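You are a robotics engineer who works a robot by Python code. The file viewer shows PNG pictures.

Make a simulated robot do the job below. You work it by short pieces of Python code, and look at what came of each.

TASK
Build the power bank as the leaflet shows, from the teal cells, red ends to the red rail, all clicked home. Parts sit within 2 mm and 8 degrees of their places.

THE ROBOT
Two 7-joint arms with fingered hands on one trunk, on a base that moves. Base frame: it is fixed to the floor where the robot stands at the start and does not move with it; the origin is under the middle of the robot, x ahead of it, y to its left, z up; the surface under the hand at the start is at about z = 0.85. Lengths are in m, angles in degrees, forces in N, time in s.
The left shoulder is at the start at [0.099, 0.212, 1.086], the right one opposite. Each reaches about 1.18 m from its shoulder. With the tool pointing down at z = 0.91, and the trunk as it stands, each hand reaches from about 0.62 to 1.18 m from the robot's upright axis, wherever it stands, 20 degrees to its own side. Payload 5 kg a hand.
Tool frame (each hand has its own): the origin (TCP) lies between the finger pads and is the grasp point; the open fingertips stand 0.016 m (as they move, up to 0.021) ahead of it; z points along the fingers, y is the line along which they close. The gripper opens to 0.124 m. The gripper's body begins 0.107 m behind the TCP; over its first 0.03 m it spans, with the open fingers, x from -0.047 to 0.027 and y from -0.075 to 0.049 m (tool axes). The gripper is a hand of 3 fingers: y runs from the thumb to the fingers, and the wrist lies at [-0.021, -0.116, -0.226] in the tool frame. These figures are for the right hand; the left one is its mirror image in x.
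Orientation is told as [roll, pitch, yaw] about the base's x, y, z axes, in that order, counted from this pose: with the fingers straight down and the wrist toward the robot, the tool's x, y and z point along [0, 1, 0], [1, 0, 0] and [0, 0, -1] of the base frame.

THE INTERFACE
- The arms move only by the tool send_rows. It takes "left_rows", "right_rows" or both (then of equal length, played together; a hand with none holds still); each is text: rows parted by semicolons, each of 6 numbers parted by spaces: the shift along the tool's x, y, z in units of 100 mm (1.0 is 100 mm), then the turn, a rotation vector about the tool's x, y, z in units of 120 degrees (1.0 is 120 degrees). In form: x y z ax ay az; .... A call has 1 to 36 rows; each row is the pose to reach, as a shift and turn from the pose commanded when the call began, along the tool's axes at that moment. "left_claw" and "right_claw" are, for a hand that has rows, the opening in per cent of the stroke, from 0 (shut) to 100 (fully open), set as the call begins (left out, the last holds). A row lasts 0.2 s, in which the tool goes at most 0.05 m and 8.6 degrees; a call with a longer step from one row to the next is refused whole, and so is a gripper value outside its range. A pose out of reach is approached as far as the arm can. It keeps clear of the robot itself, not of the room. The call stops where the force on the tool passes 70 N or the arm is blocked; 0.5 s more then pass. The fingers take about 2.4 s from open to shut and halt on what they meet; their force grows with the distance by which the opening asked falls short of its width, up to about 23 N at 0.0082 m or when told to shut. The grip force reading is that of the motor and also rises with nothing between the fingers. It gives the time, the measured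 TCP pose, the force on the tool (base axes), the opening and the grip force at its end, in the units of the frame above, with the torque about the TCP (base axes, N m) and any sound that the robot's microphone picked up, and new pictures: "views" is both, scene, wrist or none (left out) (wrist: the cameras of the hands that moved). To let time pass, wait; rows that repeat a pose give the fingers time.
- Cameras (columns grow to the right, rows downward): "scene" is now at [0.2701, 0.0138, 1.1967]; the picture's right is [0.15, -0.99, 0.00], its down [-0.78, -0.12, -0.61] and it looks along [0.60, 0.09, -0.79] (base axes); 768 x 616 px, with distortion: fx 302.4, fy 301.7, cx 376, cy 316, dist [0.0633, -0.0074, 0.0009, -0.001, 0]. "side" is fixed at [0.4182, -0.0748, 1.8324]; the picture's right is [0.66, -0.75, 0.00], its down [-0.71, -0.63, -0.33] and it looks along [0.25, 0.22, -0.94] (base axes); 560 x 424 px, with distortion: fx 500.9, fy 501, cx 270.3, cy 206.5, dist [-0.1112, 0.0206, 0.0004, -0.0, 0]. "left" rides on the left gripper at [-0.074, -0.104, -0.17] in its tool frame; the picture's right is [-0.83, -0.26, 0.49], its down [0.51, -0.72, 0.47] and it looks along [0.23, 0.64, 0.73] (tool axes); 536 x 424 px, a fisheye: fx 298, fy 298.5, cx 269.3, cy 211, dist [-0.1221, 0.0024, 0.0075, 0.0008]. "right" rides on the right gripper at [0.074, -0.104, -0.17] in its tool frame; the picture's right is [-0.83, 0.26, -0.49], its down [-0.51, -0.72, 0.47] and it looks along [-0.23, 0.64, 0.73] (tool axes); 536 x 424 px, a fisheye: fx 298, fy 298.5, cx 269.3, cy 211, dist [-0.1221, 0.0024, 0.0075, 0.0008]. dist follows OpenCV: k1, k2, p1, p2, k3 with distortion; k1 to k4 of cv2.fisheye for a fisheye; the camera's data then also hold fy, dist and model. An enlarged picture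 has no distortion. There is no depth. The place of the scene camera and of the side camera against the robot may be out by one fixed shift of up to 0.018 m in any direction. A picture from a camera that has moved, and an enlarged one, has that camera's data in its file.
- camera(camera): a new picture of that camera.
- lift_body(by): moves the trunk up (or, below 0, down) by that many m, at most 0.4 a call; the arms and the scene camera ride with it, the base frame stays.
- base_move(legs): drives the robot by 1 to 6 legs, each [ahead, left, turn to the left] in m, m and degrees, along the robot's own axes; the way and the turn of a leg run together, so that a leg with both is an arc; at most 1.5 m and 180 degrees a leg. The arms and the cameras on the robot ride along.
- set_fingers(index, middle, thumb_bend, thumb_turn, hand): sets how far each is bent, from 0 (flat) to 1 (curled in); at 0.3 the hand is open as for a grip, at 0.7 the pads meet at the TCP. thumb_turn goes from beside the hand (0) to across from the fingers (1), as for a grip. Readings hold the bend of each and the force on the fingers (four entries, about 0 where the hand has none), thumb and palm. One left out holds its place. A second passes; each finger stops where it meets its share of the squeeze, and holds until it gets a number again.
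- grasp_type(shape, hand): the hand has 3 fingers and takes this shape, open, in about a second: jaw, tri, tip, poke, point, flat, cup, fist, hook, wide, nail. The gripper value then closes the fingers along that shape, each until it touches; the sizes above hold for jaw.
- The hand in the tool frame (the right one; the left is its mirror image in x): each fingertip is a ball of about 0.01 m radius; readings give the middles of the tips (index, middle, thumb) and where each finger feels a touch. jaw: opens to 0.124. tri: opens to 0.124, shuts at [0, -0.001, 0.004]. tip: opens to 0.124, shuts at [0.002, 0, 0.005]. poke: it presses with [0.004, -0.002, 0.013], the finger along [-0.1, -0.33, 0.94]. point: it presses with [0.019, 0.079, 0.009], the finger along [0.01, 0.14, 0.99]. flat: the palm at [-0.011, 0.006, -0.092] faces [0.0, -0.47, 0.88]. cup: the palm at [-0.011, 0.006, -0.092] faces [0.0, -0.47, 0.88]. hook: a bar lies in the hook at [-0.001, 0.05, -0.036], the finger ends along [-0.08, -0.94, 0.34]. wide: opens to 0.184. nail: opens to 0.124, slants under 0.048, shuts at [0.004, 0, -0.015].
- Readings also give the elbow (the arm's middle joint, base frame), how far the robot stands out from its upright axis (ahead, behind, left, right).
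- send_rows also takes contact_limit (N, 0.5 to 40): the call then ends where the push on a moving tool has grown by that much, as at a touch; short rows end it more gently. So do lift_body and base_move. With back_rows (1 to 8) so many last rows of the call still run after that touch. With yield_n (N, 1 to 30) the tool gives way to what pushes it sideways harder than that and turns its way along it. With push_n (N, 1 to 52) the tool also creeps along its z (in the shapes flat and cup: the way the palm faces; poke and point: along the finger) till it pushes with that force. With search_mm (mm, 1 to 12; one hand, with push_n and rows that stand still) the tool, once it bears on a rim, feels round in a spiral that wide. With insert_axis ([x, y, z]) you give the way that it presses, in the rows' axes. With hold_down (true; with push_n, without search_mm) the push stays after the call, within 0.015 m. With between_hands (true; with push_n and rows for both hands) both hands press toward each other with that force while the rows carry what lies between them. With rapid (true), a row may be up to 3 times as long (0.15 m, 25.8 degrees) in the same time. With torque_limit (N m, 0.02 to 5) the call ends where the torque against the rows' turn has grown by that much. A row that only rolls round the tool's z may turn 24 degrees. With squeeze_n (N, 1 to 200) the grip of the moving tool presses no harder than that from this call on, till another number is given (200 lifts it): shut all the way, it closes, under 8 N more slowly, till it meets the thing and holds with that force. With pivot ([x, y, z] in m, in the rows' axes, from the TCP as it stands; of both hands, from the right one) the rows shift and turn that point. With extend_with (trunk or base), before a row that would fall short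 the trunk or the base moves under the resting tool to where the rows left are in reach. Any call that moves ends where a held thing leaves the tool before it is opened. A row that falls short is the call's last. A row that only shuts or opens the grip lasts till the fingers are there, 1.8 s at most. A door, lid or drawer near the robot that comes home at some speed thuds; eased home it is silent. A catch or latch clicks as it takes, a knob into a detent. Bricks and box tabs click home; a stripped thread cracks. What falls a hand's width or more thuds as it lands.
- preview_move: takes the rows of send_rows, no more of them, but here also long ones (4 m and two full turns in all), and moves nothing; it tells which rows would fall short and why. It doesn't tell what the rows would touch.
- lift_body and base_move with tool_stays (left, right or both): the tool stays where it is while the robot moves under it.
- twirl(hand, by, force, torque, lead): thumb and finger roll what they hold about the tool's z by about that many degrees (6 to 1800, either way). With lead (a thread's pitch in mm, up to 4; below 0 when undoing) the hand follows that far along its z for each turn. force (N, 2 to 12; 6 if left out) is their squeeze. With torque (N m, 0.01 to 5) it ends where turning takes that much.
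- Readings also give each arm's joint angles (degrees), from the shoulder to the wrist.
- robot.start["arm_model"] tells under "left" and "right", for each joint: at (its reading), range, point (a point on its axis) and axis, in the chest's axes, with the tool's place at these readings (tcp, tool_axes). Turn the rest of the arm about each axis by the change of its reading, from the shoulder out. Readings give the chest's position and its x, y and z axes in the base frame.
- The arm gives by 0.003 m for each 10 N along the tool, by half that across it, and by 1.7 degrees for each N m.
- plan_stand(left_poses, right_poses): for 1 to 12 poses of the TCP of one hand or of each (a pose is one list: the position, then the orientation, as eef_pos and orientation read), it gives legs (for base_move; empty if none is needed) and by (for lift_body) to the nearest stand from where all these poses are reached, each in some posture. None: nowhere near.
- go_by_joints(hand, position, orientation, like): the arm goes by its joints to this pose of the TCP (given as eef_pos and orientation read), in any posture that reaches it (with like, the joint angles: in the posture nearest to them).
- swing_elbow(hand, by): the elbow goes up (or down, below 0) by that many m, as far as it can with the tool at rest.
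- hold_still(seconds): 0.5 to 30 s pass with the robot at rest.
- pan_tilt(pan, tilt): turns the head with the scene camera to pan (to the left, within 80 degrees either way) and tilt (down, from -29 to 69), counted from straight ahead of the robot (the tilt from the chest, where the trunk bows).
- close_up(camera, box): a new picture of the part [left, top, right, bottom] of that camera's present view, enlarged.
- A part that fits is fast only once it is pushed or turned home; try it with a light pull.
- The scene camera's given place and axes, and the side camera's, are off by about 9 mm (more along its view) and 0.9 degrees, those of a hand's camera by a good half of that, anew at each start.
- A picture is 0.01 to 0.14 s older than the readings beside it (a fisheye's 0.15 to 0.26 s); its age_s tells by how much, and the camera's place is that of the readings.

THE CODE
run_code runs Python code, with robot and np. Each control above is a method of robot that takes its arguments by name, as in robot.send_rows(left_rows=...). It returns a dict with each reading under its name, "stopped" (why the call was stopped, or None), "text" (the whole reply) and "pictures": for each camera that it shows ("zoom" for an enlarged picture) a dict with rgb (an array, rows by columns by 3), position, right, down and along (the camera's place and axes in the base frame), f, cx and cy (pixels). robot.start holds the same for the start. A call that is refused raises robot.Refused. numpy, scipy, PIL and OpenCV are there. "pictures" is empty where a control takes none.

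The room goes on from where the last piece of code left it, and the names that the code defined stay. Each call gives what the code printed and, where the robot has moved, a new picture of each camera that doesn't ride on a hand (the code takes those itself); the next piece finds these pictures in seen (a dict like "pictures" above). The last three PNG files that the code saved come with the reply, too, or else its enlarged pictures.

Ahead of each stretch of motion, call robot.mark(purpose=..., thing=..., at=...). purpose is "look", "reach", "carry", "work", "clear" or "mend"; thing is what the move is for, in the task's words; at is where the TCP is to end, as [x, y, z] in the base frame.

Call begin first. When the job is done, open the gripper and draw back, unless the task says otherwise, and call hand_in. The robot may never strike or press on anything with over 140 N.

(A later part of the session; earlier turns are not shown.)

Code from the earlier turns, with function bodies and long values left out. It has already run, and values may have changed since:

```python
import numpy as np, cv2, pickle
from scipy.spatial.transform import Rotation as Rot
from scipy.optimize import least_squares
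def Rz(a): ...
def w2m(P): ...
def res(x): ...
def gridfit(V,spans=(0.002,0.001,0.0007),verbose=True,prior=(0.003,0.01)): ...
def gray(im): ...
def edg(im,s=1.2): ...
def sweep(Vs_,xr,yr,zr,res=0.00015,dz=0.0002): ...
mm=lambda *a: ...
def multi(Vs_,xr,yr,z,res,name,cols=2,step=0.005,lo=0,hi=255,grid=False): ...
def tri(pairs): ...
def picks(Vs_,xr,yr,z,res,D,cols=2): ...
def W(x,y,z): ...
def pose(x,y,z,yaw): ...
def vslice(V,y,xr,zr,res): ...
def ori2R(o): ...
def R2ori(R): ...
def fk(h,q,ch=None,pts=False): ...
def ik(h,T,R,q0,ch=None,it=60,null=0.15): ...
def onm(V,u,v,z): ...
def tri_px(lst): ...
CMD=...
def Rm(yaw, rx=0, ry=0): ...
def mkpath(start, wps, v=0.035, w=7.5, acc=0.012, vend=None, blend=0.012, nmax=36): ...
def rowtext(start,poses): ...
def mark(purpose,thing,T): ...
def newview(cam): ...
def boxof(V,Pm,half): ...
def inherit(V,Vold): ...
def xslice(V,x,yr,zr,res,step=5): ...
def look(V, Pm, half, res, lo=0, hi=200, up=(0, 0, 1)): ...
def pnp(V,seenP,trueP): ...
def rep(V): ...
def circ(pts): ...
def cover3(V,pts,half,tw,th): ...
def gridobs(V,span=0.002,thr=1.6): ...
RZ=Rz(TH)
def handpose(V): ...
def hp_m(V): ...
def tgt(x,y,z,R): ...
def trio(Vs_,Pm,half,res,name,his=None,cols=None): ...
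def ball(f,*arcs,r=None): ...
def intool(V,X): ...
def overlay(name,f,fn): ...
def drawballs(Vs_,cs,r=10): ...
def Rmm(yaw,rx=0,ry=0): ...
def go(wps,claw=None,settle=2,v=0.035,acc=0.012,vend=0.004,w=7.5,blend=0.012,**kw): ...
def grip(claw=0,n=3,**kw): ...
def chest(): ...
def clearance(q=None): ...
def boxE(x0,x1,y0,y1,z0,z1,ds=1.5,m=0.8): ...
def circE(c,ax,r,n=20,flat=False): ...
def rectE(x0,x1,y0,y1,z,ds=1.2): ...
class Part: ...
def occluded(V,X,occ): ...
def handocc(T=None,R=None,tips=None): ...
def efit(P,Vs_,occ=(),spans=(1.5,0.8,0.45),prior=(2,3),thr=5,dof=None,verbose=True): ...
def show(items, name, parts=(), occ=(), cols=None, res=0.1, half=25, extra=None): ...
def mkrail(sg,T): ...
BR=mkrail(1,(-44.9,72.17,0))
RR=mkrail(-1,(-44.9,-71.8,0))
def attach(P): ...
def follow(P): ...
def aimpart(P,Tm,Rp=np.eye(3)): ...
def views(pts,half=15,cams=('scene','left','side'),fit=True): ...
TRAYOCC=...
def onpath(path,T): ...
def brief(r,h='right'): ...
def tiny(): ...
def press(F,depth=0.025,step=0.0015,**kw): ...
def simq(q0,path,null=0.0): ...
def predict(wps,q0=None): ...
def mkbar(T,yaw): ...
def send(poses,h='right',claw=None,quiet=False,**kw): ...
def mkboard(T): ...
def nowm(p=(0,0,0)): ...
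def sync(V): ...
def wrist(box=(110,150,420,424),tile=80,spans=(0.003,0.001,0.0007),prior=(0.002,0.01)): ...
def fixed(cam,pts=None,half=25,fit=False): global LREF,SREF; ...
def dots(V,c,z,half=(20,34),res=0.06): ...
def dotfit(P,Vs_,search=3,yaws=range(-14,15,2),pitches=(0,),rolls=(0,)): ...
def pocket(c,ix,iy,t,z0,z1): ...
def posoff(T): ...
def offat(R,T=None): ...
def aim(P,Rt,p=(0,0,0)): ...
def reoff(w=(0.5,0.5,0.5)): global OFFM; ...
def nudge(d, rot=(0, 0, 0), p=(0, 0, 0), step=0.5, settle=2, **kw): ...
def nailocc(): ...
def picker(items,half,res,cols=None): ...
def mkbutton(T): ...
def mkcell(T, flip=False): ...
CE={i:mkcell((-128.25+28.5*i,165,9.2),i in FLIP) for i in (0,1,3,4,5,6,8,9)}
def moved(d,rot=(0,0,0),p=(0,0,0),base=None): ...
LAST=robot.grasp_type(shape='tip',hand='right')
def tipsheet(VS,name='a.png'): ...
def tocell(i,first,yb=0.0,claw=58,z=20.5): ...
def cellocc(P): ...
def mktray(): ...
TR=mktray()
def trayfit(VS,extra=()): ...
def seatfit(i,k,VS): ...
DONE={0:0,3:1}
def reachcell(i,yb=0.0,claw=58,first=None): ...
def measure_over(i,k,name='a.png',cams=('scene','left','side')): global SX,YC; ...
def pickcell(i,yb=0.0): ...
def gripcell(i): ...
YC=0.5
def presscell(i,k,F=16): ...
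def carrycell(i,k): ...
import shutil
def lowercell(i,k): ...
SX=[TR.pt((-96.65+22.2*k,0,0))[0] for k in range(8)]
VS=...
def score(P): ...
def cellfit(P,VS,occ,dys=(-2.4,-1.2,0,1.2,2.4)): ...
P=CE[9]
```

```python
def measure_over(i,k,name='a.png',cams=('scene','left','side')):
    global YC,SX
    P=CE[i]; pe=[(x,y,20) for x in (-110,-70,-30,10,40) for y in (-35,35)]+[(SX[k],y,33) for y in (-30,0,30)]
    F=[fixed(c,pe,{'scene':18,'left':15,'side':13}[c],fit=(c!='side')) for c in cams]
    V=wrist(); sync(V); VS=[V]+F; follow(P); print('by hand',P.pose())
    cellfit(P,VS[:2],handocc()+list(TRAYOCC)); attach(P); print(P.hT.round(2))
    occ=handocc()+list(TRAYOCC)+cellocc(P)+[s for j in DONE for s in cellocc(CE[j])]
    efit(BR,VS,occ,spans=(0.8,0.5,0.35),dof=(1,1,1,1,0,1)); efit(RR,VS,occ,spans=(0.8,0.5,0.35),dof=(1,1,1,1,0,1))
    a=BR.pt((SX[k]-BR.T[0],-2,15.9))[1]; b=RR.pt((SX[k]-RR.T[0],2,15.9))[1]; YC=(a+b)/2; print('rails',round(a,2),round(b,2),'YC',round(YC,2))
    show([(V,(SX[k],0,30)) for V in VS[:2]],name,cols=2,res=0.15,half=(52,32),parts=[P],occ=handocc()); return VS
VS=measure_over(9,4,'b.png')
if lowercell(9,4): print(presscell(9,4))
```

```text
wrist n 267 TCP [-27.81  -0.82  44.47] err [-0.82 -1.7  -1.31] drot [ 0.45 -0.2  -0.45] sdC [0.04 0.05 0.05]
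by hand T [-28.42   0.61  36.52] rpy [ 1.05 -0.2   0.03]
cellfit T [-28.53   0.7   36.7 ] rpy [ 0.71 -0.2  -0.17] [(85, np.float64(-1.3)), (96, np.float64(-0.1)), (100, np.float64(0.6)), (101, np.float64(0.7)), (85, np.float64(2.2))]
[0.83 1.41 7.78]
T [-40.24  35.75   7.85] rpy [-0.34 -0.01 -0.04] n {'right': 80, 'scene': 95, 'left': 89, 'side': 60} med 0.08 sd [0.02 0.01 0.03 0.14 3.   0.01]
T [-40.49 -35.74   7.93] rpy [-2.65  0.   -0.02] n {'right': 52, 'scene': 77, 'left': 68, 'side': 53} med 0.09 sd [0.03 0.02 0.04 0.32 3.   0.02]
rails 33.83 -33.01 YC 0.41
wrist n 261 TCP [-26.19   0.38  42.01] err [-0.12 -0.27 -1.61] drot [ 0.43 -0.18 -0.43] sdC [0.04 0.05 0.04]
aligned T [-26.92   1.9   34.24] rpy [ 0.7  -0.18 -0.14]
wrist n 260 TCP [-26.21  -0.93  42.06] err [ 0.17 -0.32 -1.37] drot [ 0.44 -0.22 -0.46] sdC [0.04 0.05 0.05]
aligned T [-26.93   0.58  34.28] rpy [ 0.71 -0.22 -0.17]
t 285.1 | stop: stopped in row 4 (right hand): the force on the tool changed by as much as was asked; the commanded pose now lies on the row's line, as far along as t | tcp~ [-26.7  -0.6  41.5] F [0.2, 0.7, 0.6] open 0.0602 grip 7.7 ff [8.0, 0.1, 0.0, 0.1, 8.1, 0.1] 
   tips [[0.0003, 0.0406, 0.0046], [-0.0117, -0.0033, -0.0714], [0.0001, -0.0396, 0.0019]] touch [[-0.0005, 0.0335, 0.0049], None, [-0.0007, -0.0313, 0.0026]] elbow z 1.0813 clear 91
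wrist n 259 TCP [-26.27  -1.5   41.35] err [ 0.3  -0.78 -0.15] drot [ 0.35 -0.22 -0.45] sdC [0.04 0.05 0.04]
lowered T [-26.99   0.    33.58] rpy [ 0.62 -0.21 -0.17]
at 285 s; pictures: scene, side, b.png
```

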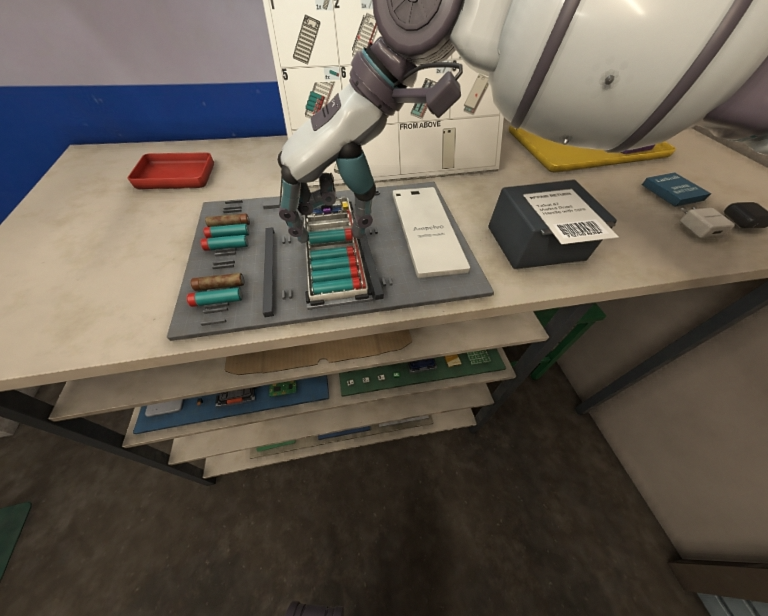

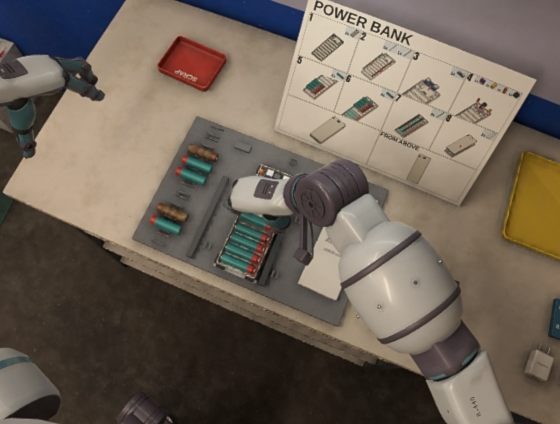

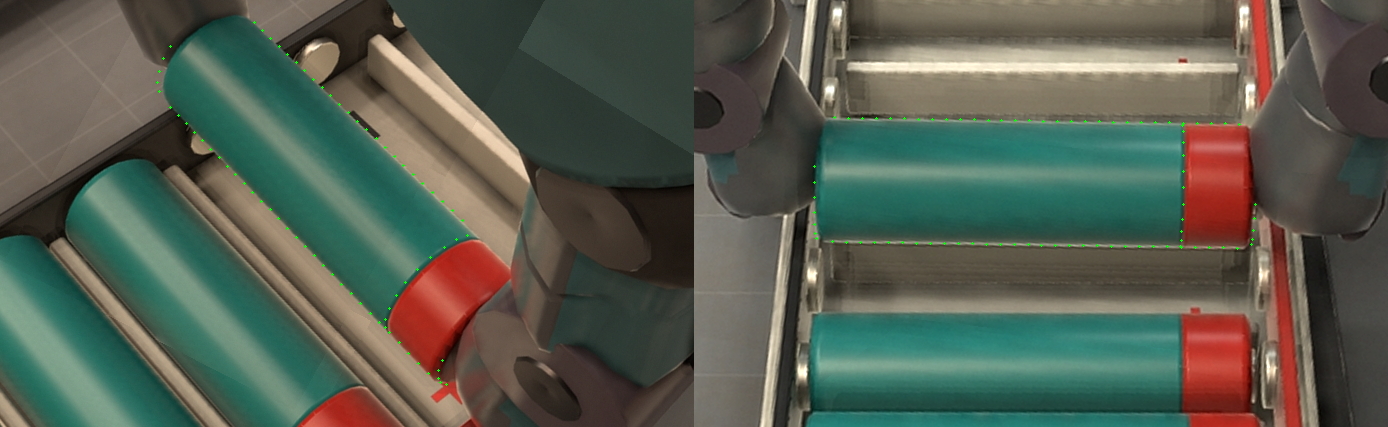

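```python
k=4
pe=[(SX[k],y,28) for y in (-34,0,34)]
VS=views(pe,half=22)
P.T[2]-=0.8; cellfit(P,VS[:2],handocc()+list(TRAYOCC))
show([(V,p) for p in (pe[2],pe[0]) for V in VS],'a.png',cols=4,res=0.085,half=16,parts=[P],occ=handocc())
```

```text
wrist n 260 TCP [-26.27  -1.5   41.35] err [ 0.3  -0.78  0.  ] drot [ 0.35 -0.21 -0.45] sdC [0.04 0.05 0.05]
cellfit T [-26.47  -0.05  32.65] rpy [ 0.12 -0.22 -0.52] [(95, np.float64(-1.8)), (114, np.float64(-0.1)), (117, np.float64(-0.0)), (112, np.float64(0.3)), (100, np.float64(1.7))]
at 285 s; pictures: a.png
```

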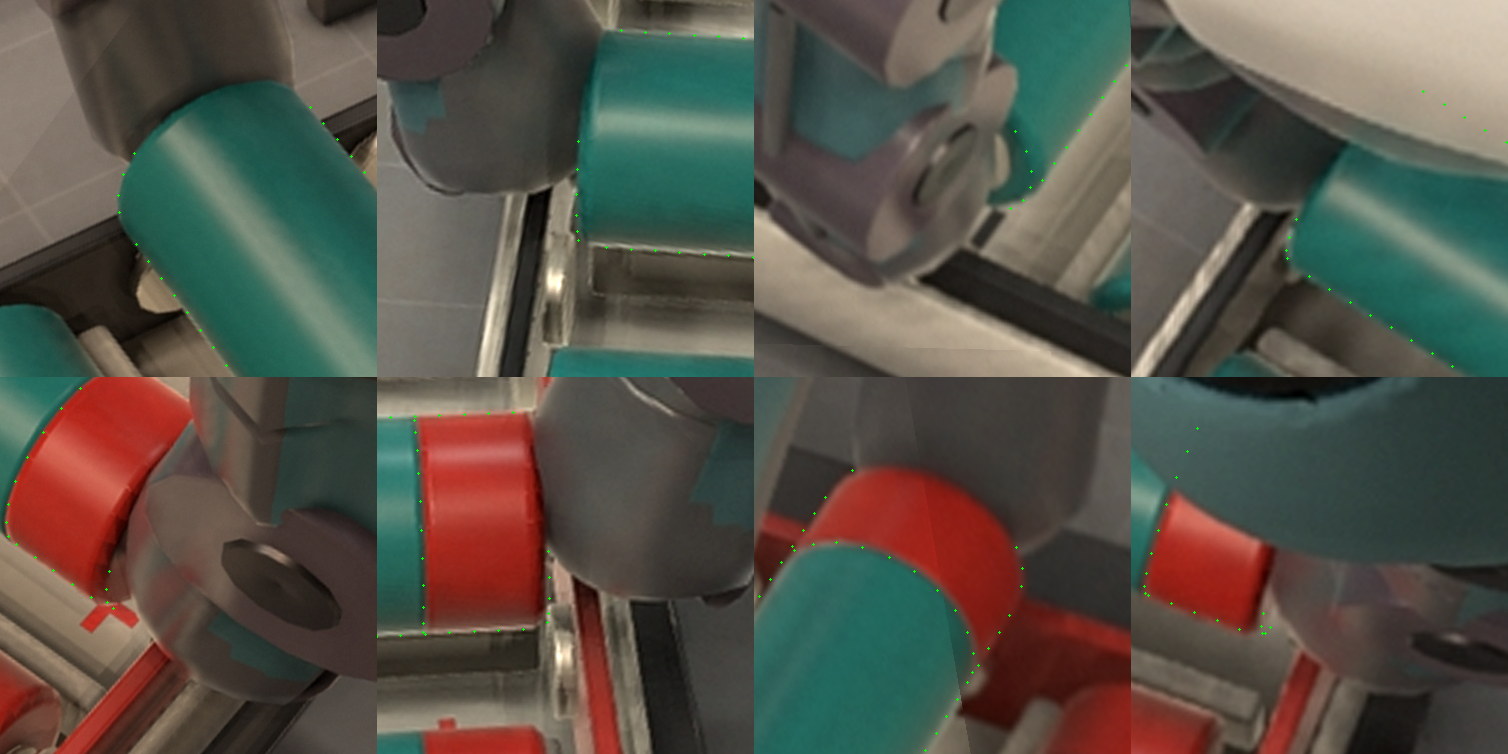

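```python
attach(P)
T,R=CMD['right']; d=RZ@np.array([-0.4,0.75,0])/1000
p=[(T+d+[0,0,0.0006],R)]*2+[(T+d+[0,0,-0.0013*j],R) for j in range(1,8)]
r=send(p,contact_limit=2.5)
V=wrist(); sync(V); follow(P); print('lowered',P.pose())
if P.T[2]<29.8: print(presscell(9,4))
else: tiny()
```

```text
t 287.3 | stop: stopped in row 9 (right hand): the force on the tool changed by as much as was asked; the commanded pose now lies on the row's line, as far along as t | tcp~ [-26.1  -0.7  34.7] F [-0.1, 1.0, 2.6] open 0.0601 grip 7.9 ff [8.2, 0.0, 0.0, 0.0, 9.0, 0.0] 
   tips [[0.0003, 0.0406, 0.0046], [-0.0117, -0.0033, -0.0714], [0.0001, -0.0396, 0.0019]] touch [[-0.0001, 0.0334, 0.0049], None, [0.0005, -0.0328, 0.0047]] elbow z 1.0749 clear 87
wrist n 250 TCP [-27.02  -0.7   36.44] err [-0.05 -0.73  1.73] drot [ 0.37 -0.24 -0.46] sdC [0.04 0.05 0.05]
lowered T [-27.21   0.75  27.73] rpy [ 0.14 -0.25 -0.53]
t 293.8 | stop: stopped in row 11 (right hand): the force on the tool changed by as much as was asked; the commanded pose now lies on the row's line, as far along as  | tcp~ [-24.8   0.1  42.9] F [0.2, 0.6, 1.9] open 0.0181 grip 0.1 ff [0.5, 0.1, 0.1, 0.0, 1.4, 0.0] 
   tips [[0.0022, 0.0201, 0.0051], [-0.0134, -0.0043, -0.0564], [-0.0001, -0.02, 0.004]] touch [[0.0032, 0.0223, 0.0166], None, [0.003, -0.0232, 0.0165]] elbow z 1.0709 clear 89
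   >> ['heard: snap']
wrist n 263 TCP [-25.41   0.82  42.85] err [ 1.03  0.54 -0.05] drot [ 0.33 -0.16 -0.44] sdC [0.04 0.05 0.05]
axis z by hand 18.65
True
at 294 s; pictures: scene, side, a.png
```

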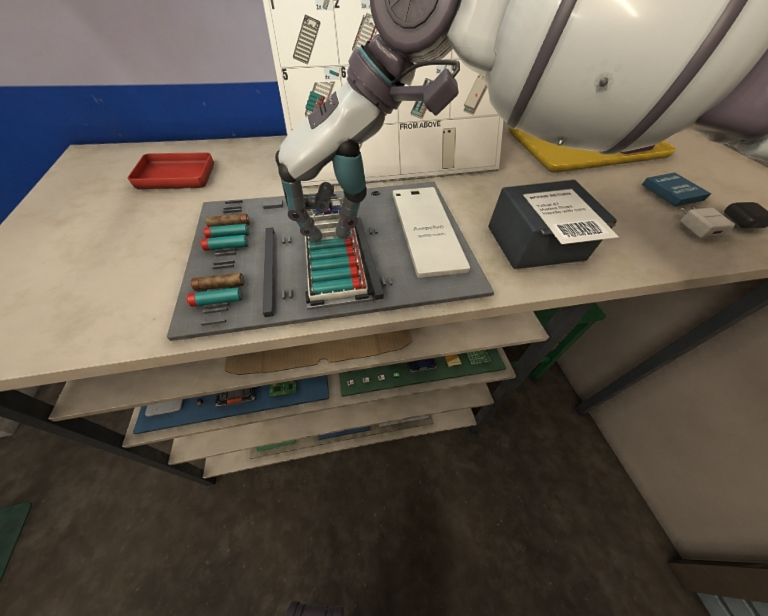

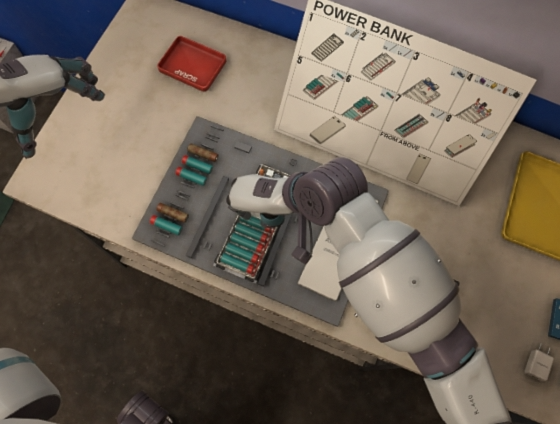

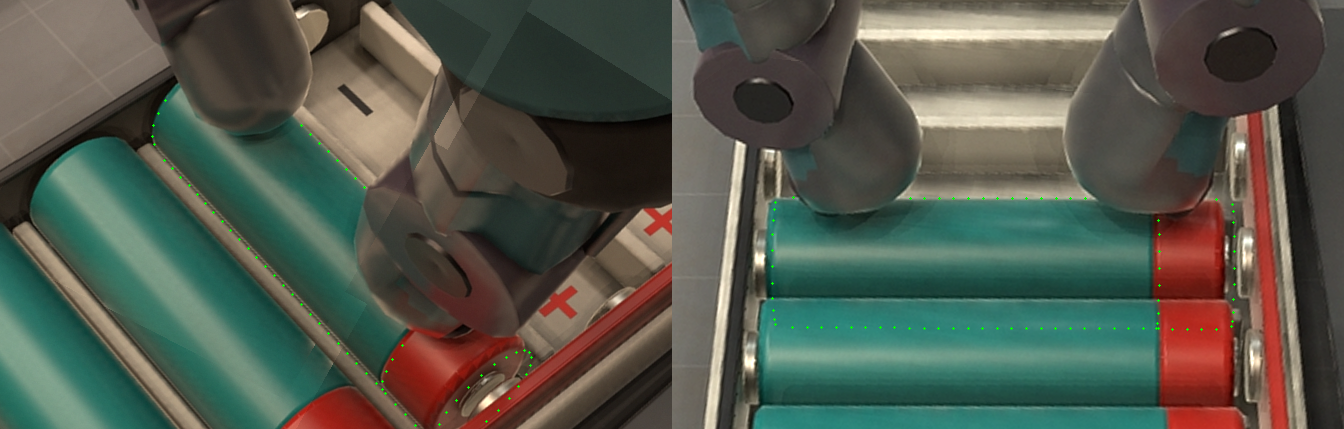

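```python
print('left hand',w2m(LAST['left_eef_pos'])*1000,'left elbow',w2m(LAST['left_elbow'])*1000, robot.start['arm_model']['right'] if False else '')
print([j['range'] for j in robot.start['arm_model']['right']['joints']] if 'joints' in robot.start['arm_model']['right'] else robot.start['arm_model']['right'].keys())
def flippath(c,s,hT=(0.3,0.6,8.8),y1=89.5,y2=-90.5):
    def at(p,yaw): return aim(p,Rmm(yaw,0.3),hT)
    c=np.array(c,float); s=np.array(s,float); out=[at((c[0],c[1],33),y1)]
    for f in (0.02,0.25,0.5,0.75,0.98):
        p=c+(s-c)*f; out.append(at((p[0],p[1],50 if f in(0.02,0.98) else 58),y1+(y2-y1)*np.clip((f-0.02)/0.96,0,1)))
    return out+[at((s[0],s[1],44),y2),at((s[0],s[1],37),y2)]
for i,k in ((1,5),(5,6),(6,7),(6,5),(1,7)):
    wps=tocell(i,[(CMD['right'][0]+[0,0,0.016],CMD['right'][1])],z=14.4)+flippath(CE[i].T,(SX[k],0.7,0))
    o=simq(LAST['right_joint angles'],mkpath(CMD['right'],wps,v=0.015,w=4))
    print(i,k,o[-1][0].round(0),'margin',round(min(x[2] for x in o)),'err %.4f'%max(x[1] for x in o),'clear',min(clearance(x[0]) for x in o))
    print((w2m(fk('right',o[-1][0],chest(),True)[2])*1000).round(0)[3:].tolist())
r=robot.preview_move(right_rows=rowtext(CMD['right'],tocell(6,[(CMD['right'][0]+[0,0,0.016],CMD['right'][1])],z=14.4)+flippath(CE[6].T,(SX[5],0.7,0)))); print(r['text'])
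```

```text
left hand [-49.0352 329.8866 247.2575] left elbow [-323.5342  680.3137  189.1575] 
dict_keys(['at', 'range', 'point', 'axis', 'slides', 'tcp', 'tool_axes'])
1 5 [ 141.    1. -100.   94.   93. -115.  160.] margin 0 err 0.0046 clear 105
[[-194.0, -289.0, 350.0], [-116.0, -167.0, 334.0], [-22.0, 113.0, 281.0], [-23.0, 80.0, 237.0]]
5 6 [ 140.    0. -100.   90.   91. -115.  157.] margin 0 err 0.0029 clear 98
[[-190.0, -282.0, 345.0], [-107.0, -163.0, 331.0], [-0.0, 113.0, 281.0], [-0.0, 80.0, 237.0]]
6 7 [ 140.   -1. -101.   86.   90. -114.  154.] margin 0 err 0.0000 clear 94
[[-188.0, -272.0, 344.0], [-98.0, -157.0, 330.0], [22.0, 113.0, 281.0], [22.0, 80.0, 237.0]]
6 5 [ 141.    1. -100.   94.   93. -115.  160.] margin 0 err 0.0011 clear 94
[[-194.0, -289.0, 351.0], [-116.0, -167.0, 334.0], [-22.0, 113.0, 281.0], [-23.0, 80.0, 237.0]]
1 7 [ 140.   -1. -100.   86.   89. -115.  154.] margin 0 err 0.0060 clear 106
[[-187.0, -273.0, 339.0], [-98.0, -158.0, 327.0], [22.0, 113.0, 281.0], [22.0, 80.0, 237.0]]
every row is in reach
right fingertips at the last pose, as now bent (base frame): [[0.661, 0.133, 0.9], [0.639, 0.151, 0.962], [0.647, 0.171, 0.901]]
at 294 s; pictures: scene, side
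```

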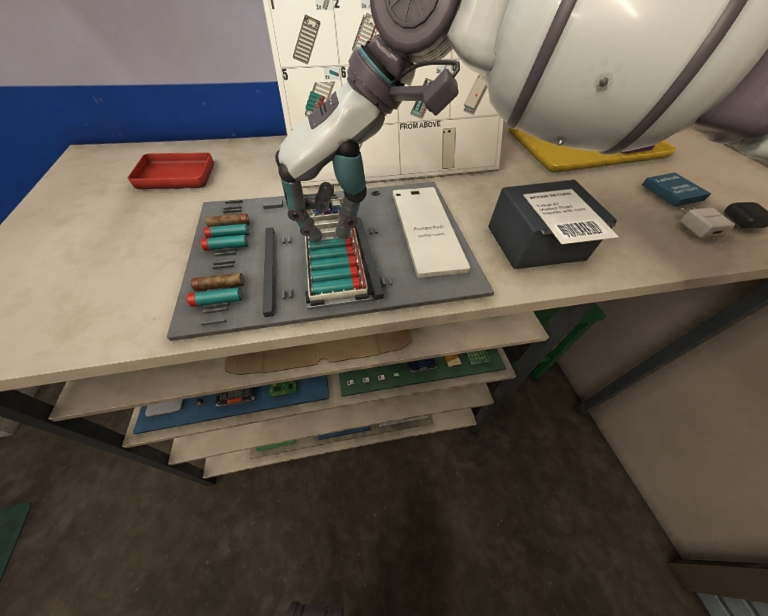

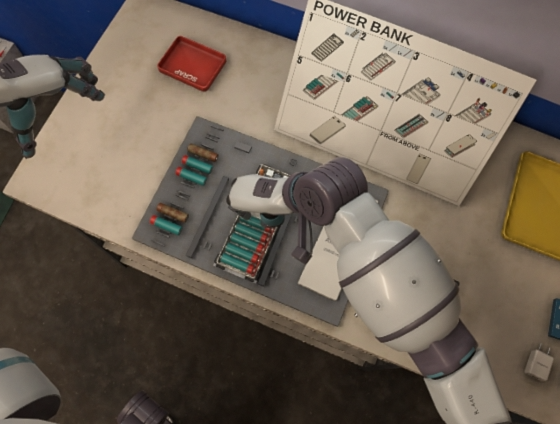

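```python
print(np.array(robot.start['arm_model']['right']['range']).round(0).tolist())
i,k=1,5
wps=tocell(i,[(CMD['right'][0]+[0,0,0.016],CMD['right'][1])],z=14.4)+flippath(CE[i].T,(SX[k],0.7,0))
pth=mkpath(CMD['right'],wps,v=0.015,w=4)
for null in (0,0.02):
    o=simq(LAST['right_joint angles'],pth,null=null)
    for x in o[::8]+[o[-1]]: print(null,x[0].round(0),round(x[1],4),round(x[2]))
for i,k in ((1,5),(5,6),(6,7)):
    r=robot.preview_move(right_rows=rowtext(CMD['right'],tocell(i,[(CMD['right'][0]+[0,0,0.016],CMD['right'][1])],z=14.4)+flippath(CE[i].T,(SX[k],0.7,0))+[aim((SX[k],0.7,26),Rmm(-90.5,0.3),(0.3,0.6,8.8))])); print(r['text'][:300])
```

```text
[[-66.0, 170.0], [-23.0, 147.0], [-147.0, 147.0], [2.0, 144.0], [-164.0, 164.0], [-115.0, 115.0], [-172.0, 172.0]]
0 [124.  25. -81. 101. 110. -66. -34.] 0.0 43
0 [126.  17. -84. 106. 105. -61. -22.] 0.0 38
0 [127.  11. -85. 107. 101. -58. -15.] 0.0 34
0 [134.  16. -89. 114.  86. -54.  21.] 0.0 30
0 [138.  16. -92. 119.  69. -64.  61.] 0.0 25
0 [141.  12. -94. 119.  65. -82.  92.] 0.0 25
0 [142.   7. -95. 113.  71. -99. 117.] 0.0 16
0 [ 140.    3.  -95.  104.   81. -112.  141.] 0.0 3
0 [ 141.    1. -100.   94.   93. -115.  160.] 0.0 0
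0 [ 141.    1. -100.   94.   93. -115.  160.] 0.0 0
0.02 [124.  25. -81. 101. 110. -66. -34.] 0.0 43
0.02 [126.  17. -83. 106. 104. -62. -22.] 0.0 38
0.02 [126.  11. -85. 107. 100. -59. -15.] 0.0 34
0.02 [132.  16. -88. 114.  85. -56.  21.] 0.0 30
0.02 [136.  16. -90. 119.  68. -67.  60.] 0.0 25
0.02 [138.  13. -91. 119.  64. -85.  91.] 0.0 25
0.02 [ 139.    8.  -93.  113.   69. -101.  116.] 0.0 14
0.02 [ 140.    4.  -95.  104.   80. -112.  141.] 0.0 3
0.02 [ 142.    1. -101.   94.   94. -114.  160.] 0.0 1
0.02 [ 142.    1. -101.   94.   94. -114.  160.] 0.0 1
every row is in reach
right fingertips at the last pose, as now bent (base frame): [[0.661, 0.133, 0.889], [0.639, 0.151, 0.951], [0.647, 0.171, 0.89]]
every row is in reach
right fingertips at the last pose, as now bent (base frame): [[0.682, 0.14, 0.889], [0.66, 0.158, 0.951], [0.668, 0.177, 0.89]]
every row is in reach
right fingertips at the last pose, as now bent (base frame): [[0.703, 0.147, 0.889], [0.681, 0.165, 0.951], [0.689, 0.184, 0.89]]
at 294 s; pictures: scene, side
```

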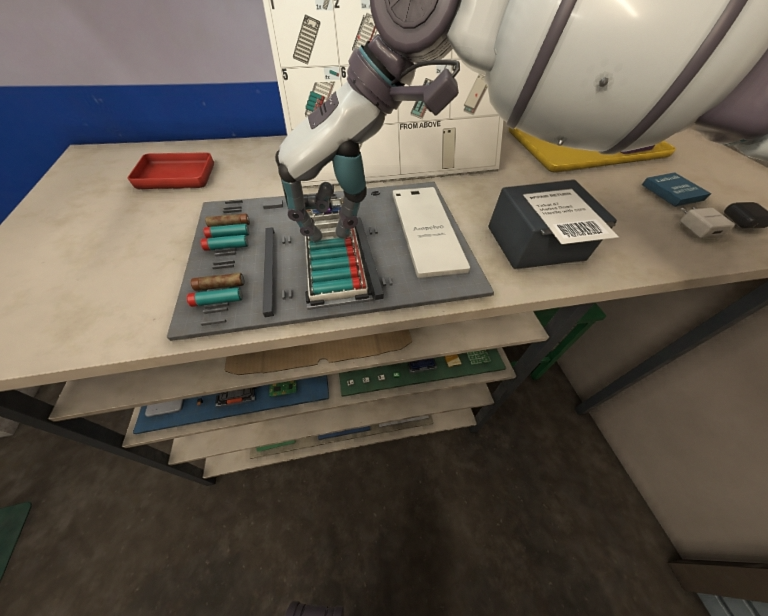

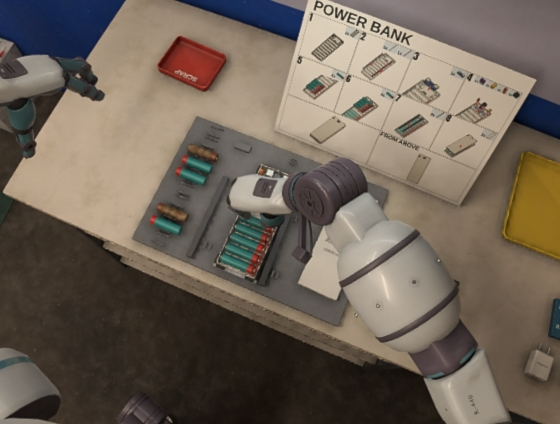

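```python
def Rlean(yaw,lean,rx=0.3): return Rot.from_rotvec([0,-np.radians(lean),0]).as_matrix()@Rmm(yaw,rx)
def flippath(c,s,hT=(0.3,0.6,8.8),y1=89.5,y2=-90.5,lean=10):
    def at(p,yaw,l): return aim(p,Rlean(yaw,l),hT)
    c=np.array(c,float); s=np.array(s,float); out=[at((c[0],c[1],33),y1,0)]
    for f in (0.02,0.25,0.5,0.75,0.98):
        g=np.clip((f-0.02)/0.96,0,1); p=c+(s-c)*f; out.append(at((p[0],p[1],50 if f in(0.02,0.98) else 58),y1+(y2-y1)*g,lean*g))
    return out+[at((s[0],s[1],44),y2,lean),at((s[0],s[1],37),y2,lean)]
for lean in (0,8,12,16,-10):
  for i,k in ((1,5),(6,7)):
    wps=tocell(i,[(CMD['right'][0]+[0,0,0.016],CMD['right'][1])],z=14.4)+flippath(CE[i].T,(SX[k],0.7,0),lean=lean)
    o=simq(LAST['right_joint angles'],mkpath(CMD['right'],wps,v=0.015,w=4))
    print(lean,i,k,o[-1][0].round(0),'margin',round(min(x[2] for x in o)),'err %.4f'%max(x[1] for x in o),(w2m(fk('right',o[-1][0],chest(),True)[2])*1000).round(0)[3:].tolist())
```

```text
0 1 5 [ 141.    1. -100.   94.   93. -115.  160.] margin 0 err 0.0046 [[-194.0, -289.0, 350.0], [-116.0, -167.0, 334.0], [-22.0, 113.0, 281.0], [-23.0, 80.0, 237.0]]
0 6 7 [ 140.   -1. -101.   86.   90. -114.  154.] margin 0 err 0.0000 [[-188.0, -272.0, 344.0], [-98.0, -157.0, 330.0], [22.0, 113.0, 281.0], [22.0, 80.0, 237.0]]
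8 1 5 [ 139.    3.  -98.   99.   87. -115.  167.] margin 0 err 0.0057 [[-195.0, -302.0, 340.0], [-127.0, -174.0, 324.0], [-55.0, 113.0, 276.0], [-49.0, 80.0, 232.0]]
8 6 7 [ 138.    1.  -97.   92.   83. -115.  161.] margin 0 err 0.0056 [[-188.0, -290.0, 326.0], [-108.0, -168.0, 315.0], [-10.0, 113.0, 276.0], [-5.0, 80.0, 232.0]]
12 1 5 [ 139.    3.  -98.  102.   84. -115.  170.] margin 0 err 0.0070 [[-195.0, -307.0, 336.0], [-132.0, -177.0, 320.0], [-71.0, 113.0, 271.0], [-62.0, 81.0, 228.0]]
12 6 7 [ 137.    2.  -97.   95.   79. -115.  164.] margin 0 err 0.0068 [[-189.0, -296.0, 320.0], [-114.0, -172.0, 309.0], [-26.0, 113.0, 271.0], [-17.0, 80.0, 228.0]]
16 1 5 [ 138.    4.  -97.  104.   80. -115.  172.] margin 0 err 0.0085 [[-195.0, -311.0, 330.0], [-137.0, -179.0, 314.0], [-86.0, 113.0, 266.0], [-74.0, 80.0, 223.0]]
16 6 7 [ 136.    2.  -96.   97.   76. -115.  167.] margin 0 err 0.0083 [[-189.0, -302.0, 315.0], [-119.0, -175.0, 303.0], [-42.0, 113.0, 266.0], [-30.0, 80.0, 223.0]]
-10 1 5 [ 143.   -2. -104.   87.  101. -115.  152.] margin 0 err 0.0038 [[-192.0, -267.0, 365.0], [-103.0, -153.0, 346.0], [19.0, 113.0, 281.0], [11.0, 80.0, 238.0]]
-10 6 7 [ 144.   -5. -107.   78.  101. -113.  145.] margin 2 err 0.0000 [[-188.0, -241.0, 370.0], [-87.0, -137.0, 350.0], [63.0, 113.0, 281.0], [55.0, 80.0, 238.0]]
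at 294 s; pictures: none, as the robot has not moved
```

```python
for k in (5,7):
    T_,R_=aim((SX[k],0.7,27),Rmm(-90.5,0.3),(0.3,0.6,8.8))
    q=np.array([141,1,-100,94,93,-115,160.])
    for it in range(3):
        q,e,mg=ik('right',T_,R_,q,chest(),it=150,null=0.1)
    print(k,q.round(0),round(e,5),round(mg,1),(w2m(fk('right',q,chest(),True)[2])*1000).round(0)[3:].tolist())
    for q3 in (-100,-110,-120,-130):
        qq=np.array([141,1,q3,94,93,-112,160.])
        f=lambda x:(lambda t,r:np.r_[(T_-t)*10,3*Rot.from_matrix(R_@r.T).as_rotvec()])(*fk('right',np.r_[x[:2],q3,x[2:]],chest()))
        s=least_squares(f,np.delete(qq,2)); qq=np.r_[s.x[:2],q3,s.x[2:]]; print('  ',qq.round(0),(w2m(fk('right',qq,chest(),True)[2])*1000).round(0)[3].tolist())
print(LAST['text'][LAST['text'].index('right_joint'):])
```

```text
5 [ 153.   -3. -113.   94.  104. -100.  159.] 0.0 13.3 [[-215.0, -251.0, 434.0], [-132.0, -139.0, 392.0], [-22.0, 113.0, 271.0], [-23.0, 80.0, 227.0]]
   [ 140.    1. -100.   94.   92. -115.  161.] [-192.0, -290.0, 342.0]
   [ 150.   -1. -110.   94.  101. -104.  160.] [-208.0, -263.0, 412.0]
   [ 159.   -6. -120.   94.  110.  -93.  156.] [-232.0, -219.0, 476.0]
   [ 169.  -12. -130.   94.  121.  -82.  151.] [-264.0, -156.0, 527.0]
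7 [ 150.   -4. -113.   86.  101. -102.  154.] 0.0 13.5 [[-205.0, -239.0, 416.0], [-111.0, -133.0, 380.0], [22.0, 113.0, 271.0], [22.0, 80.0, 227.0]]
   [ 139.   -1. -100.   86.   89. -115.  155.] [-185.0, -274.0, 332.0]
   [ 147.   -3. -110.   86.   98. -105.  154.] [-199.0, -250.0, 395.0]
   [ 156.   -7. -120.   86.  108.  -95.  152.] [-218.0, -212.0, 453.0]
   [ 164.  -13. -130.   86.  119.  -85.  148.] [-244.0, -157.0, 500.0]
right_joint angles: [122.9, 24.5, -82.1, 100.9, 108.4, -64.9, -34.1]
right_elbow: [0.5501, -0.3761, 1.0709]
right joints allow a turn about the tool's z of: [190.0, -150.0]
trunk travel left (down, up): [-0.282, 0.282]
robot x, y, heading: [0.0001, -0.0013, -0.0]
stands out: [0.759, 0.297, 0.774, 0.453]
chest position: [0.0824, -0.0013, 1.1043]
chest axes: [[0.8107, 0.0001, -0.5854], [0.0, 1.0, 0.0002], [0.5854, -0.0001, 0.8107]]
head pan, tilt: [8.5, 52.5]
heard: snap
stopped in row 11 (right hand): the force on the tool changed by as much as was asked; the commanded pose now lies on the row's line, as far along as the tool got
at 294 s; pictures: none, as the robot has not moved
```

```python
def gripcell(i):
    P=CE[i]; c=P.T.copy()
    r=grip(0,n=3,squeeze_n=8)
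    pe=[(c[0],128,14),(c[0],165,15),(c[0],202,14)]
    VS=views(pe,half=22,cams=('scene',))
    P.T[1]=nowm((0,0.6,9))[0][1]
    cellfit(P,VS,handocc(),dys=(-1.2,0,1.2)); attach(P); print('in hand',P.hT.round(2))
    show([(V,p) for p in (pe[0],pe[2]) for V in VS],'b.png',cols=4,res=0.12,half=20,parts=[P],occ=handocc())
    t=LAST['right_touch']; return t is not None and t[0] is not None and t[2] is not None and 0.056<LAST['right_opening']<0.064 and 6.5<P.hT[2]<10.8
reoff((0.3,0.3,0))
VS=reachcell(1)
shutil.copy('a.png','c.png')
SX=[TR.pt((-96.65+22.2*k,0,0))[0] for k in range(8)]
print(pickcell(1))
```

```text
pred q [126.  11. -86. 107. 100. -58. -15.] elbow z 1.097 min clear 105 min margin 34 err 0.0000
t 296.7 | stop:  | tcp~ [-97.8 165.3  35.1] F [0.03, -0.19, -0.31] open 0.0713 grip 0.1 ff [0.0, 0.0, 0.0, 0.1, 0.1, 0.1] 
   tips [[-0.001, 0.0455, 0.0048], [-0.0134, -0.0043, -0.0564], [0.0005, -0.0471, 0.0036]] touch None elbow z 1.0867 clear 112
wrist n 209 TCP [-98.49 165.67  34.3 ] err [0.99 0.54 0.2 ] drot [ 0.3  -0.3  -0.58] sdC [0.05 0.06 0.08]
hover [-98.47 165.91  30.2 ] [-99.4768 165.3456   9.1315]
T [-99.52 165.17   9.13] rpy [   0.      0.   -179.94] n {'right': 80, 'scene': 93} med 0.05 sd [0.02 0.03 2.   3.   3.   0.06]
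T [-19.3    0.48   0.  ] rpy [0. 0. 0.] n {'scene': 626, 'left': 397, 'side': 374} med 0.13 sd [0.01 0.01 2.   3.   3.   0.01]
cell 0 slot 0 rel tray [-0.7   0.61  0.8 ] rpy [ 0.05 -0.    0.02] 173
cell 3 slot 1 rel tray [-0.76  0.68  0.84] rpy [ 0.08 -0.    0.04] 146
cell 4 slot 2 rel tray [-0.84  0.79  0.9 ] rpy [ 0.84 -0.01  0.92] 82
cell 8 slot 3 rel tray [-0.78  0.84  0.72] rpy [ 1.29 -0.02  1.52] 57
cell 9 slot 4 rel tray [-0.57  0.77  0.28] rpy [-0.35 -0.   -0.53] 61
t 298.3 | stop:  | tcp~ [-99.4 164.5  17.6] F [0.11, -0.19, -0.1] open 0.0713 grip 0.0 ff [0.0, 0.1, 0.0, 0.0, 0.0, 0.0] 
   tips [[-0.001, 0.0455, 0.0048], [-0.0134, -0.0043, -0.0564], [0.0005, -0.0471, 0.0036]] touch None elbow z 1.0783 clear 103
wrist n 199 TCP [-99.06 165.64  18.05] err [ 1.15  1.03 -0.3 ] drot [ 0.3  -0.31 -0.55] sdC [0.04 0.06 0.07]
grip error [ 0.48  0.71 -0.24]
t 300.0 | stop:  | tcp~ [-99.3 164.4  17.6] F [0.01, 0.09, 0.11] open 0.0606 grip 8.7 ff [7.5, 0.0, 0.0, 0.0, 7.6, 0.0] 
   tips [[-0.0006, 0.0409, 0.0048], [-0.0133, -0.0036, -0.0683], [-0.0001, -0.0397, 0.0031]] touch [[0.0, 0.033, 0.0051], None, [-0.0004, -0.032, 0.0038]] elbow z 1.0783 clear 103
wrist n 204 TCP [-98.96 165.61  18.02] err [ 1.25  1.   -0.33] drot [ 0.3  -0.32 -0.56] sdC [0.04 0.06 0.06]
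cellfit T [-99.89 167.07   9.75] rpy [  -0.24    0.   -179.86] [(122, np.float64(167.1)), (120, np.float64(167.0)), (119, np.float64(166.3))]
in hand [1.01 1.36 8.29]
True
at 300 s; pictures: scene, side, a.png, c.png, b.png
```

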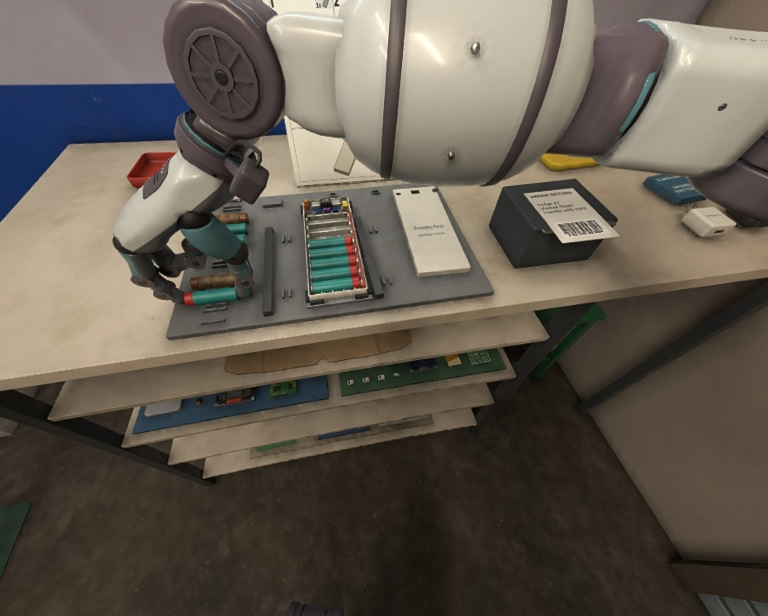

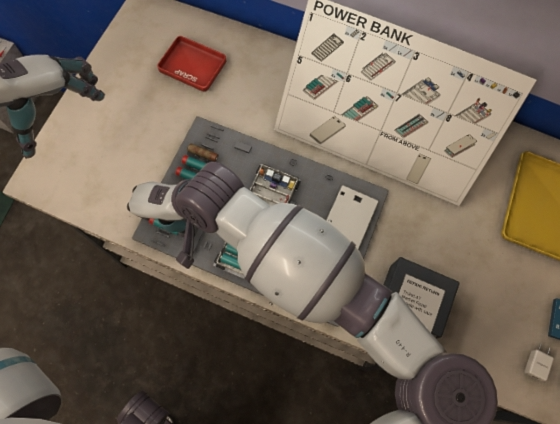

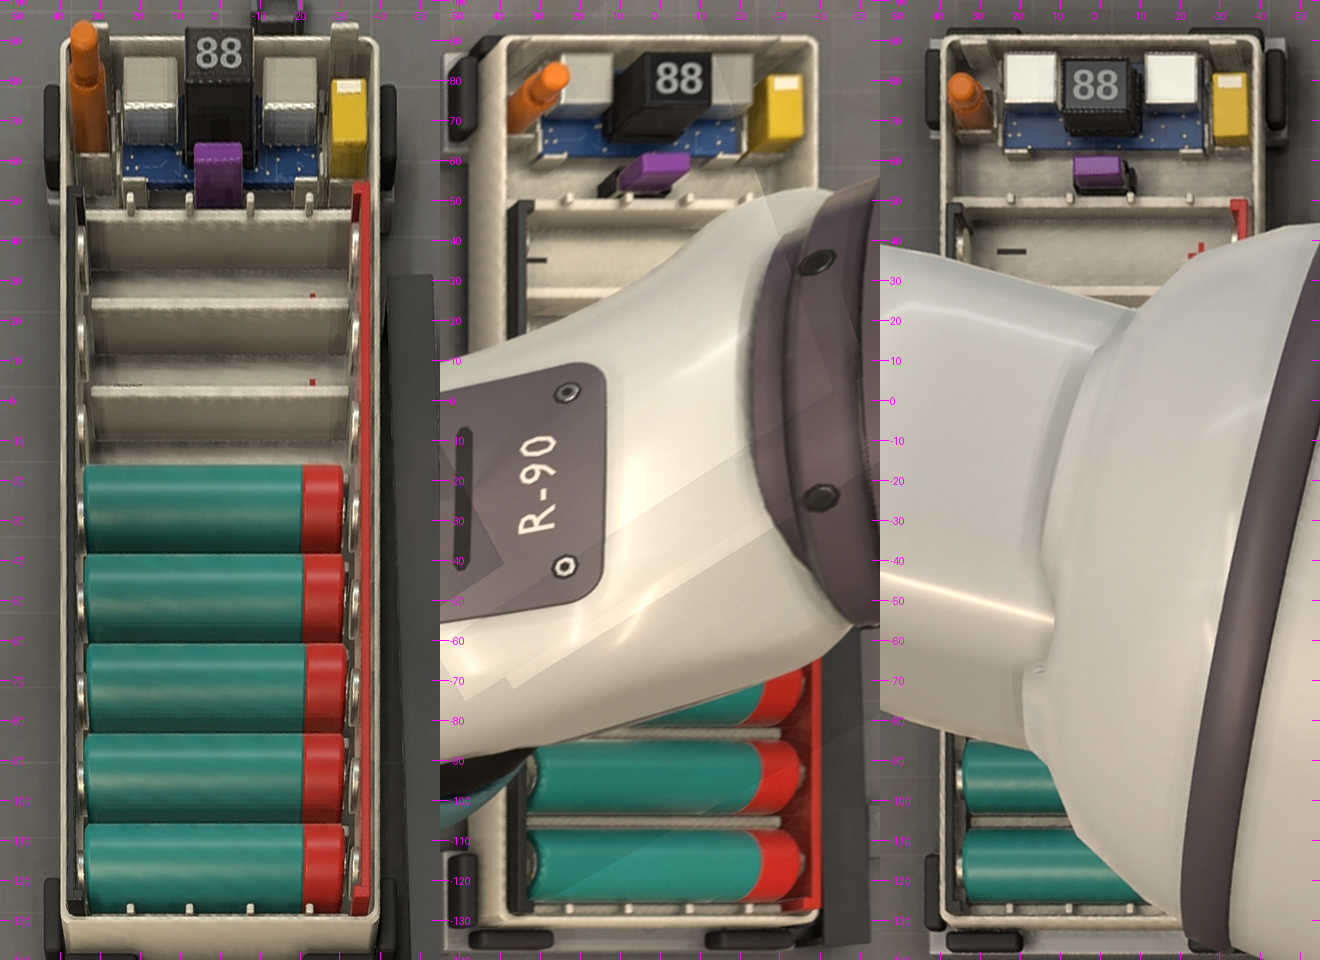

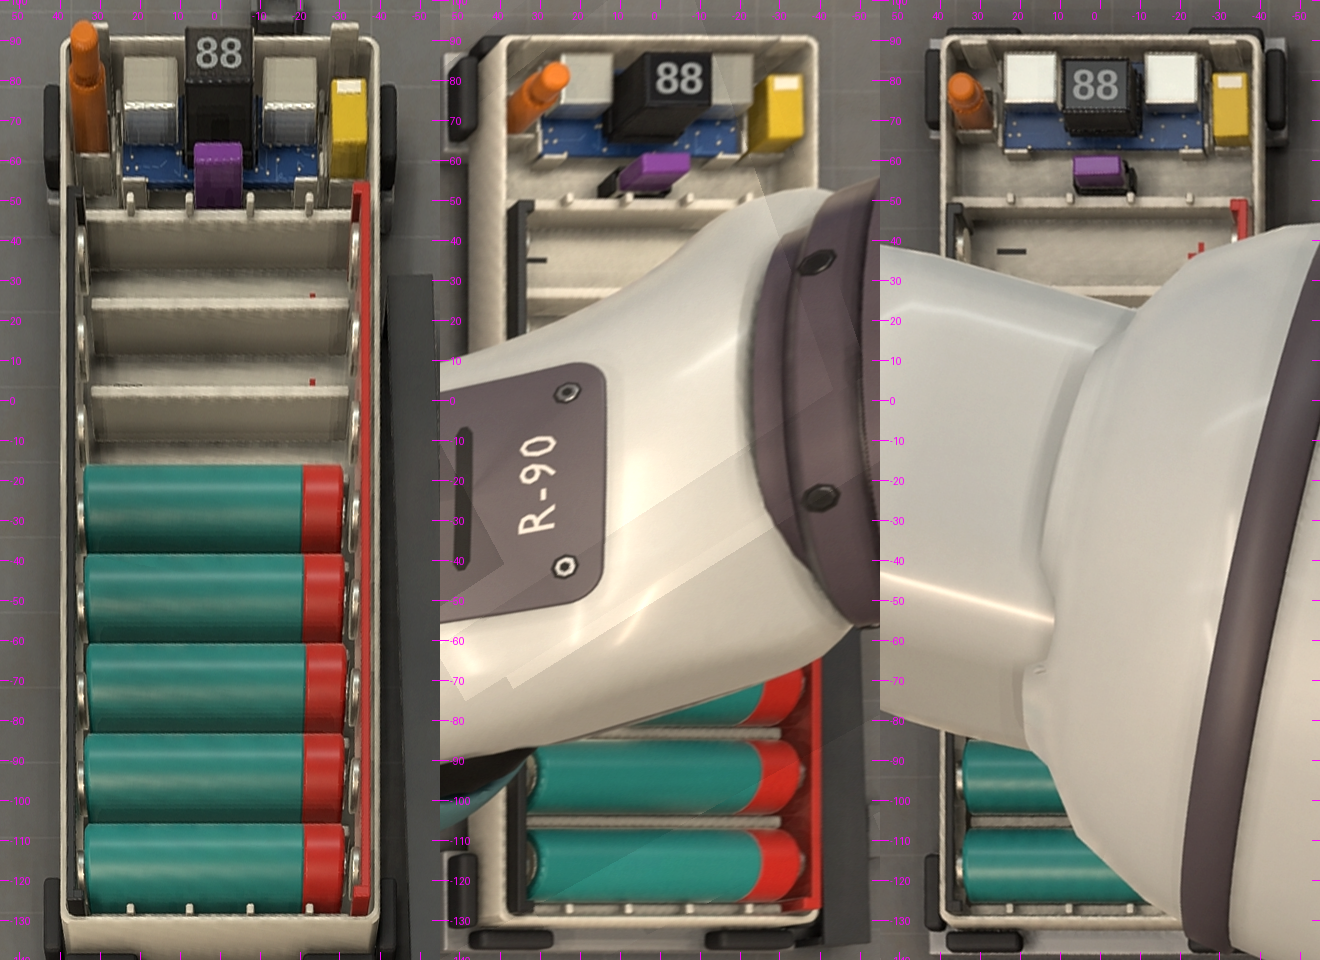

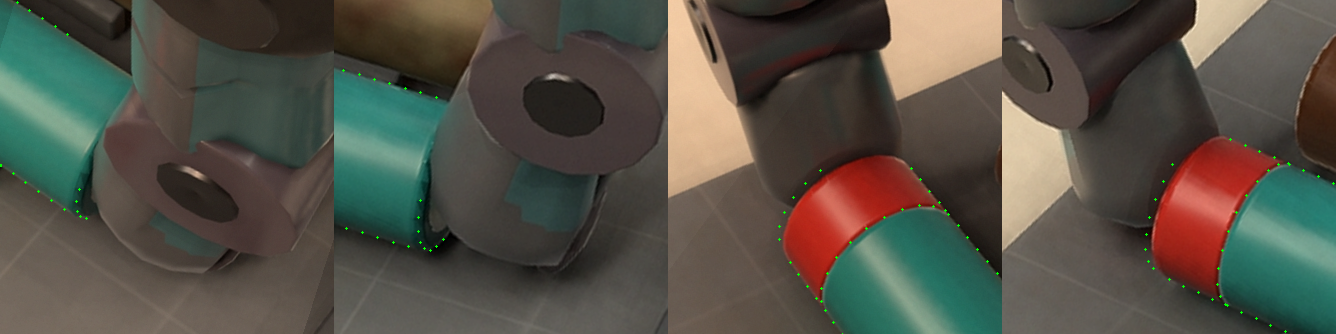

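```python
def carryflip(i,k,zh=38.5):
    P=CE[i]; T,R=CMD['right']; c=P.T.copy(); s=np.array([SX[k],YC+0.3,0])
    def at(p,g): return aimpart(P,p,Rz(np.radians(180-180*g)))
    wps=[(T+[0,0,0.024],R)]
    for f,g,z in ((0.03,0.02,46),(0.27,0.25,54),(0.52,0.5,56),(0.77,0.75,54),(0.99,0.98,48)):
        p=c+(s-c)*f; wps.append(at((p[0],p[1],z),g))
    wps+=[at((s[0],s[1],43),1),at((s[0],s[1],zh),1)]
    print(robot.preview_move(right_rows=rowtext(CMD['right'],wps))['text'][:60])
    mark('carry','teal cell',at((s[0],s[1],27.5),1)[0])
    p=mkpath(CMD['right'],wps,v=0.03,acc=0.008,vend=0.004,w=8.0,blend=0.008); print(len(p))
    return go(wps,v=0.03,acc=0.008,blend=0.008,w=8.0)
r=carryflip(1,5); print(LAST['right_joint angles'])
VS=measure_over(1,5)
show([(V,(SX[5],0,30)) for V in VS],'a.png',cols=2,res=0.15,half=(52,36),parts=[CE[1]],occ=handocc())
```

```text
right hand would fall short: row 7, 8 (row 7: joint 6, 7 at 
29
t 306.3 | stop:  | tcp~ [-6.9 -1.  46.9] F [0.06, 0.04, -0.6] open 0.0603 grip 8.0 ff [7.6, 0.0, 0.0, 0.0, 7.8, 0.0] 
   tips [[-0.0006, 0.0409, 0.0048], [-0.0132, -0.0027, -0.0705], [-0.0005, -0.04, 0.0044]] touch [[0.0, 0.0334, 0.0049], None, [-0.0003, -0.0323, 0.0046]] elbow z 1.2577 clear 251
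[147.8, -1.5, -108.0, 93.1, 99.8, -106.7, 160.4]
wrist n 252 TCP [-6.73  1.74 47.25] err [-0.85 -0.41  0.47] drot [ 0.17 -0.28 -0.47] sdC [0.06 0.06 0.04]
by hand T [-5.77  0.32 38.97] rpy [ 0.17 -0.28 -0.47]
cellfit T [-5.76  0.54 38.84] rpy [ 0.16 -0.28 -0.22] [(81, np.float64(-1.5)), (96, np.float64(-0.3)), (107, np.float64(0.5)), (98, np.float64(1.1)), (88, np.float64(2.3))]
[1.01 1.15 8.41]
T [-40.16  35.93   7.77] rpy [-0.29 -0.01 -0.02] n {'right': 81, 'scene': 89, 'left': 88, 'side': 20} med 0.08 sd [0.03 0.01 0.04 0.25 3.   0.01]
T [-39.48 -35.2    7.86] rpy [-0.8   0.   -0.01] n {'right': 108, 'scene': 68, 'left': 100, 'side': 18} med 0.08 sd [0.02 0.02 0.04 0.19 3.   0.02]
rails 33.99 -32.99 YC 0.5
at 306 s; pictures: scene, side, a.png
```

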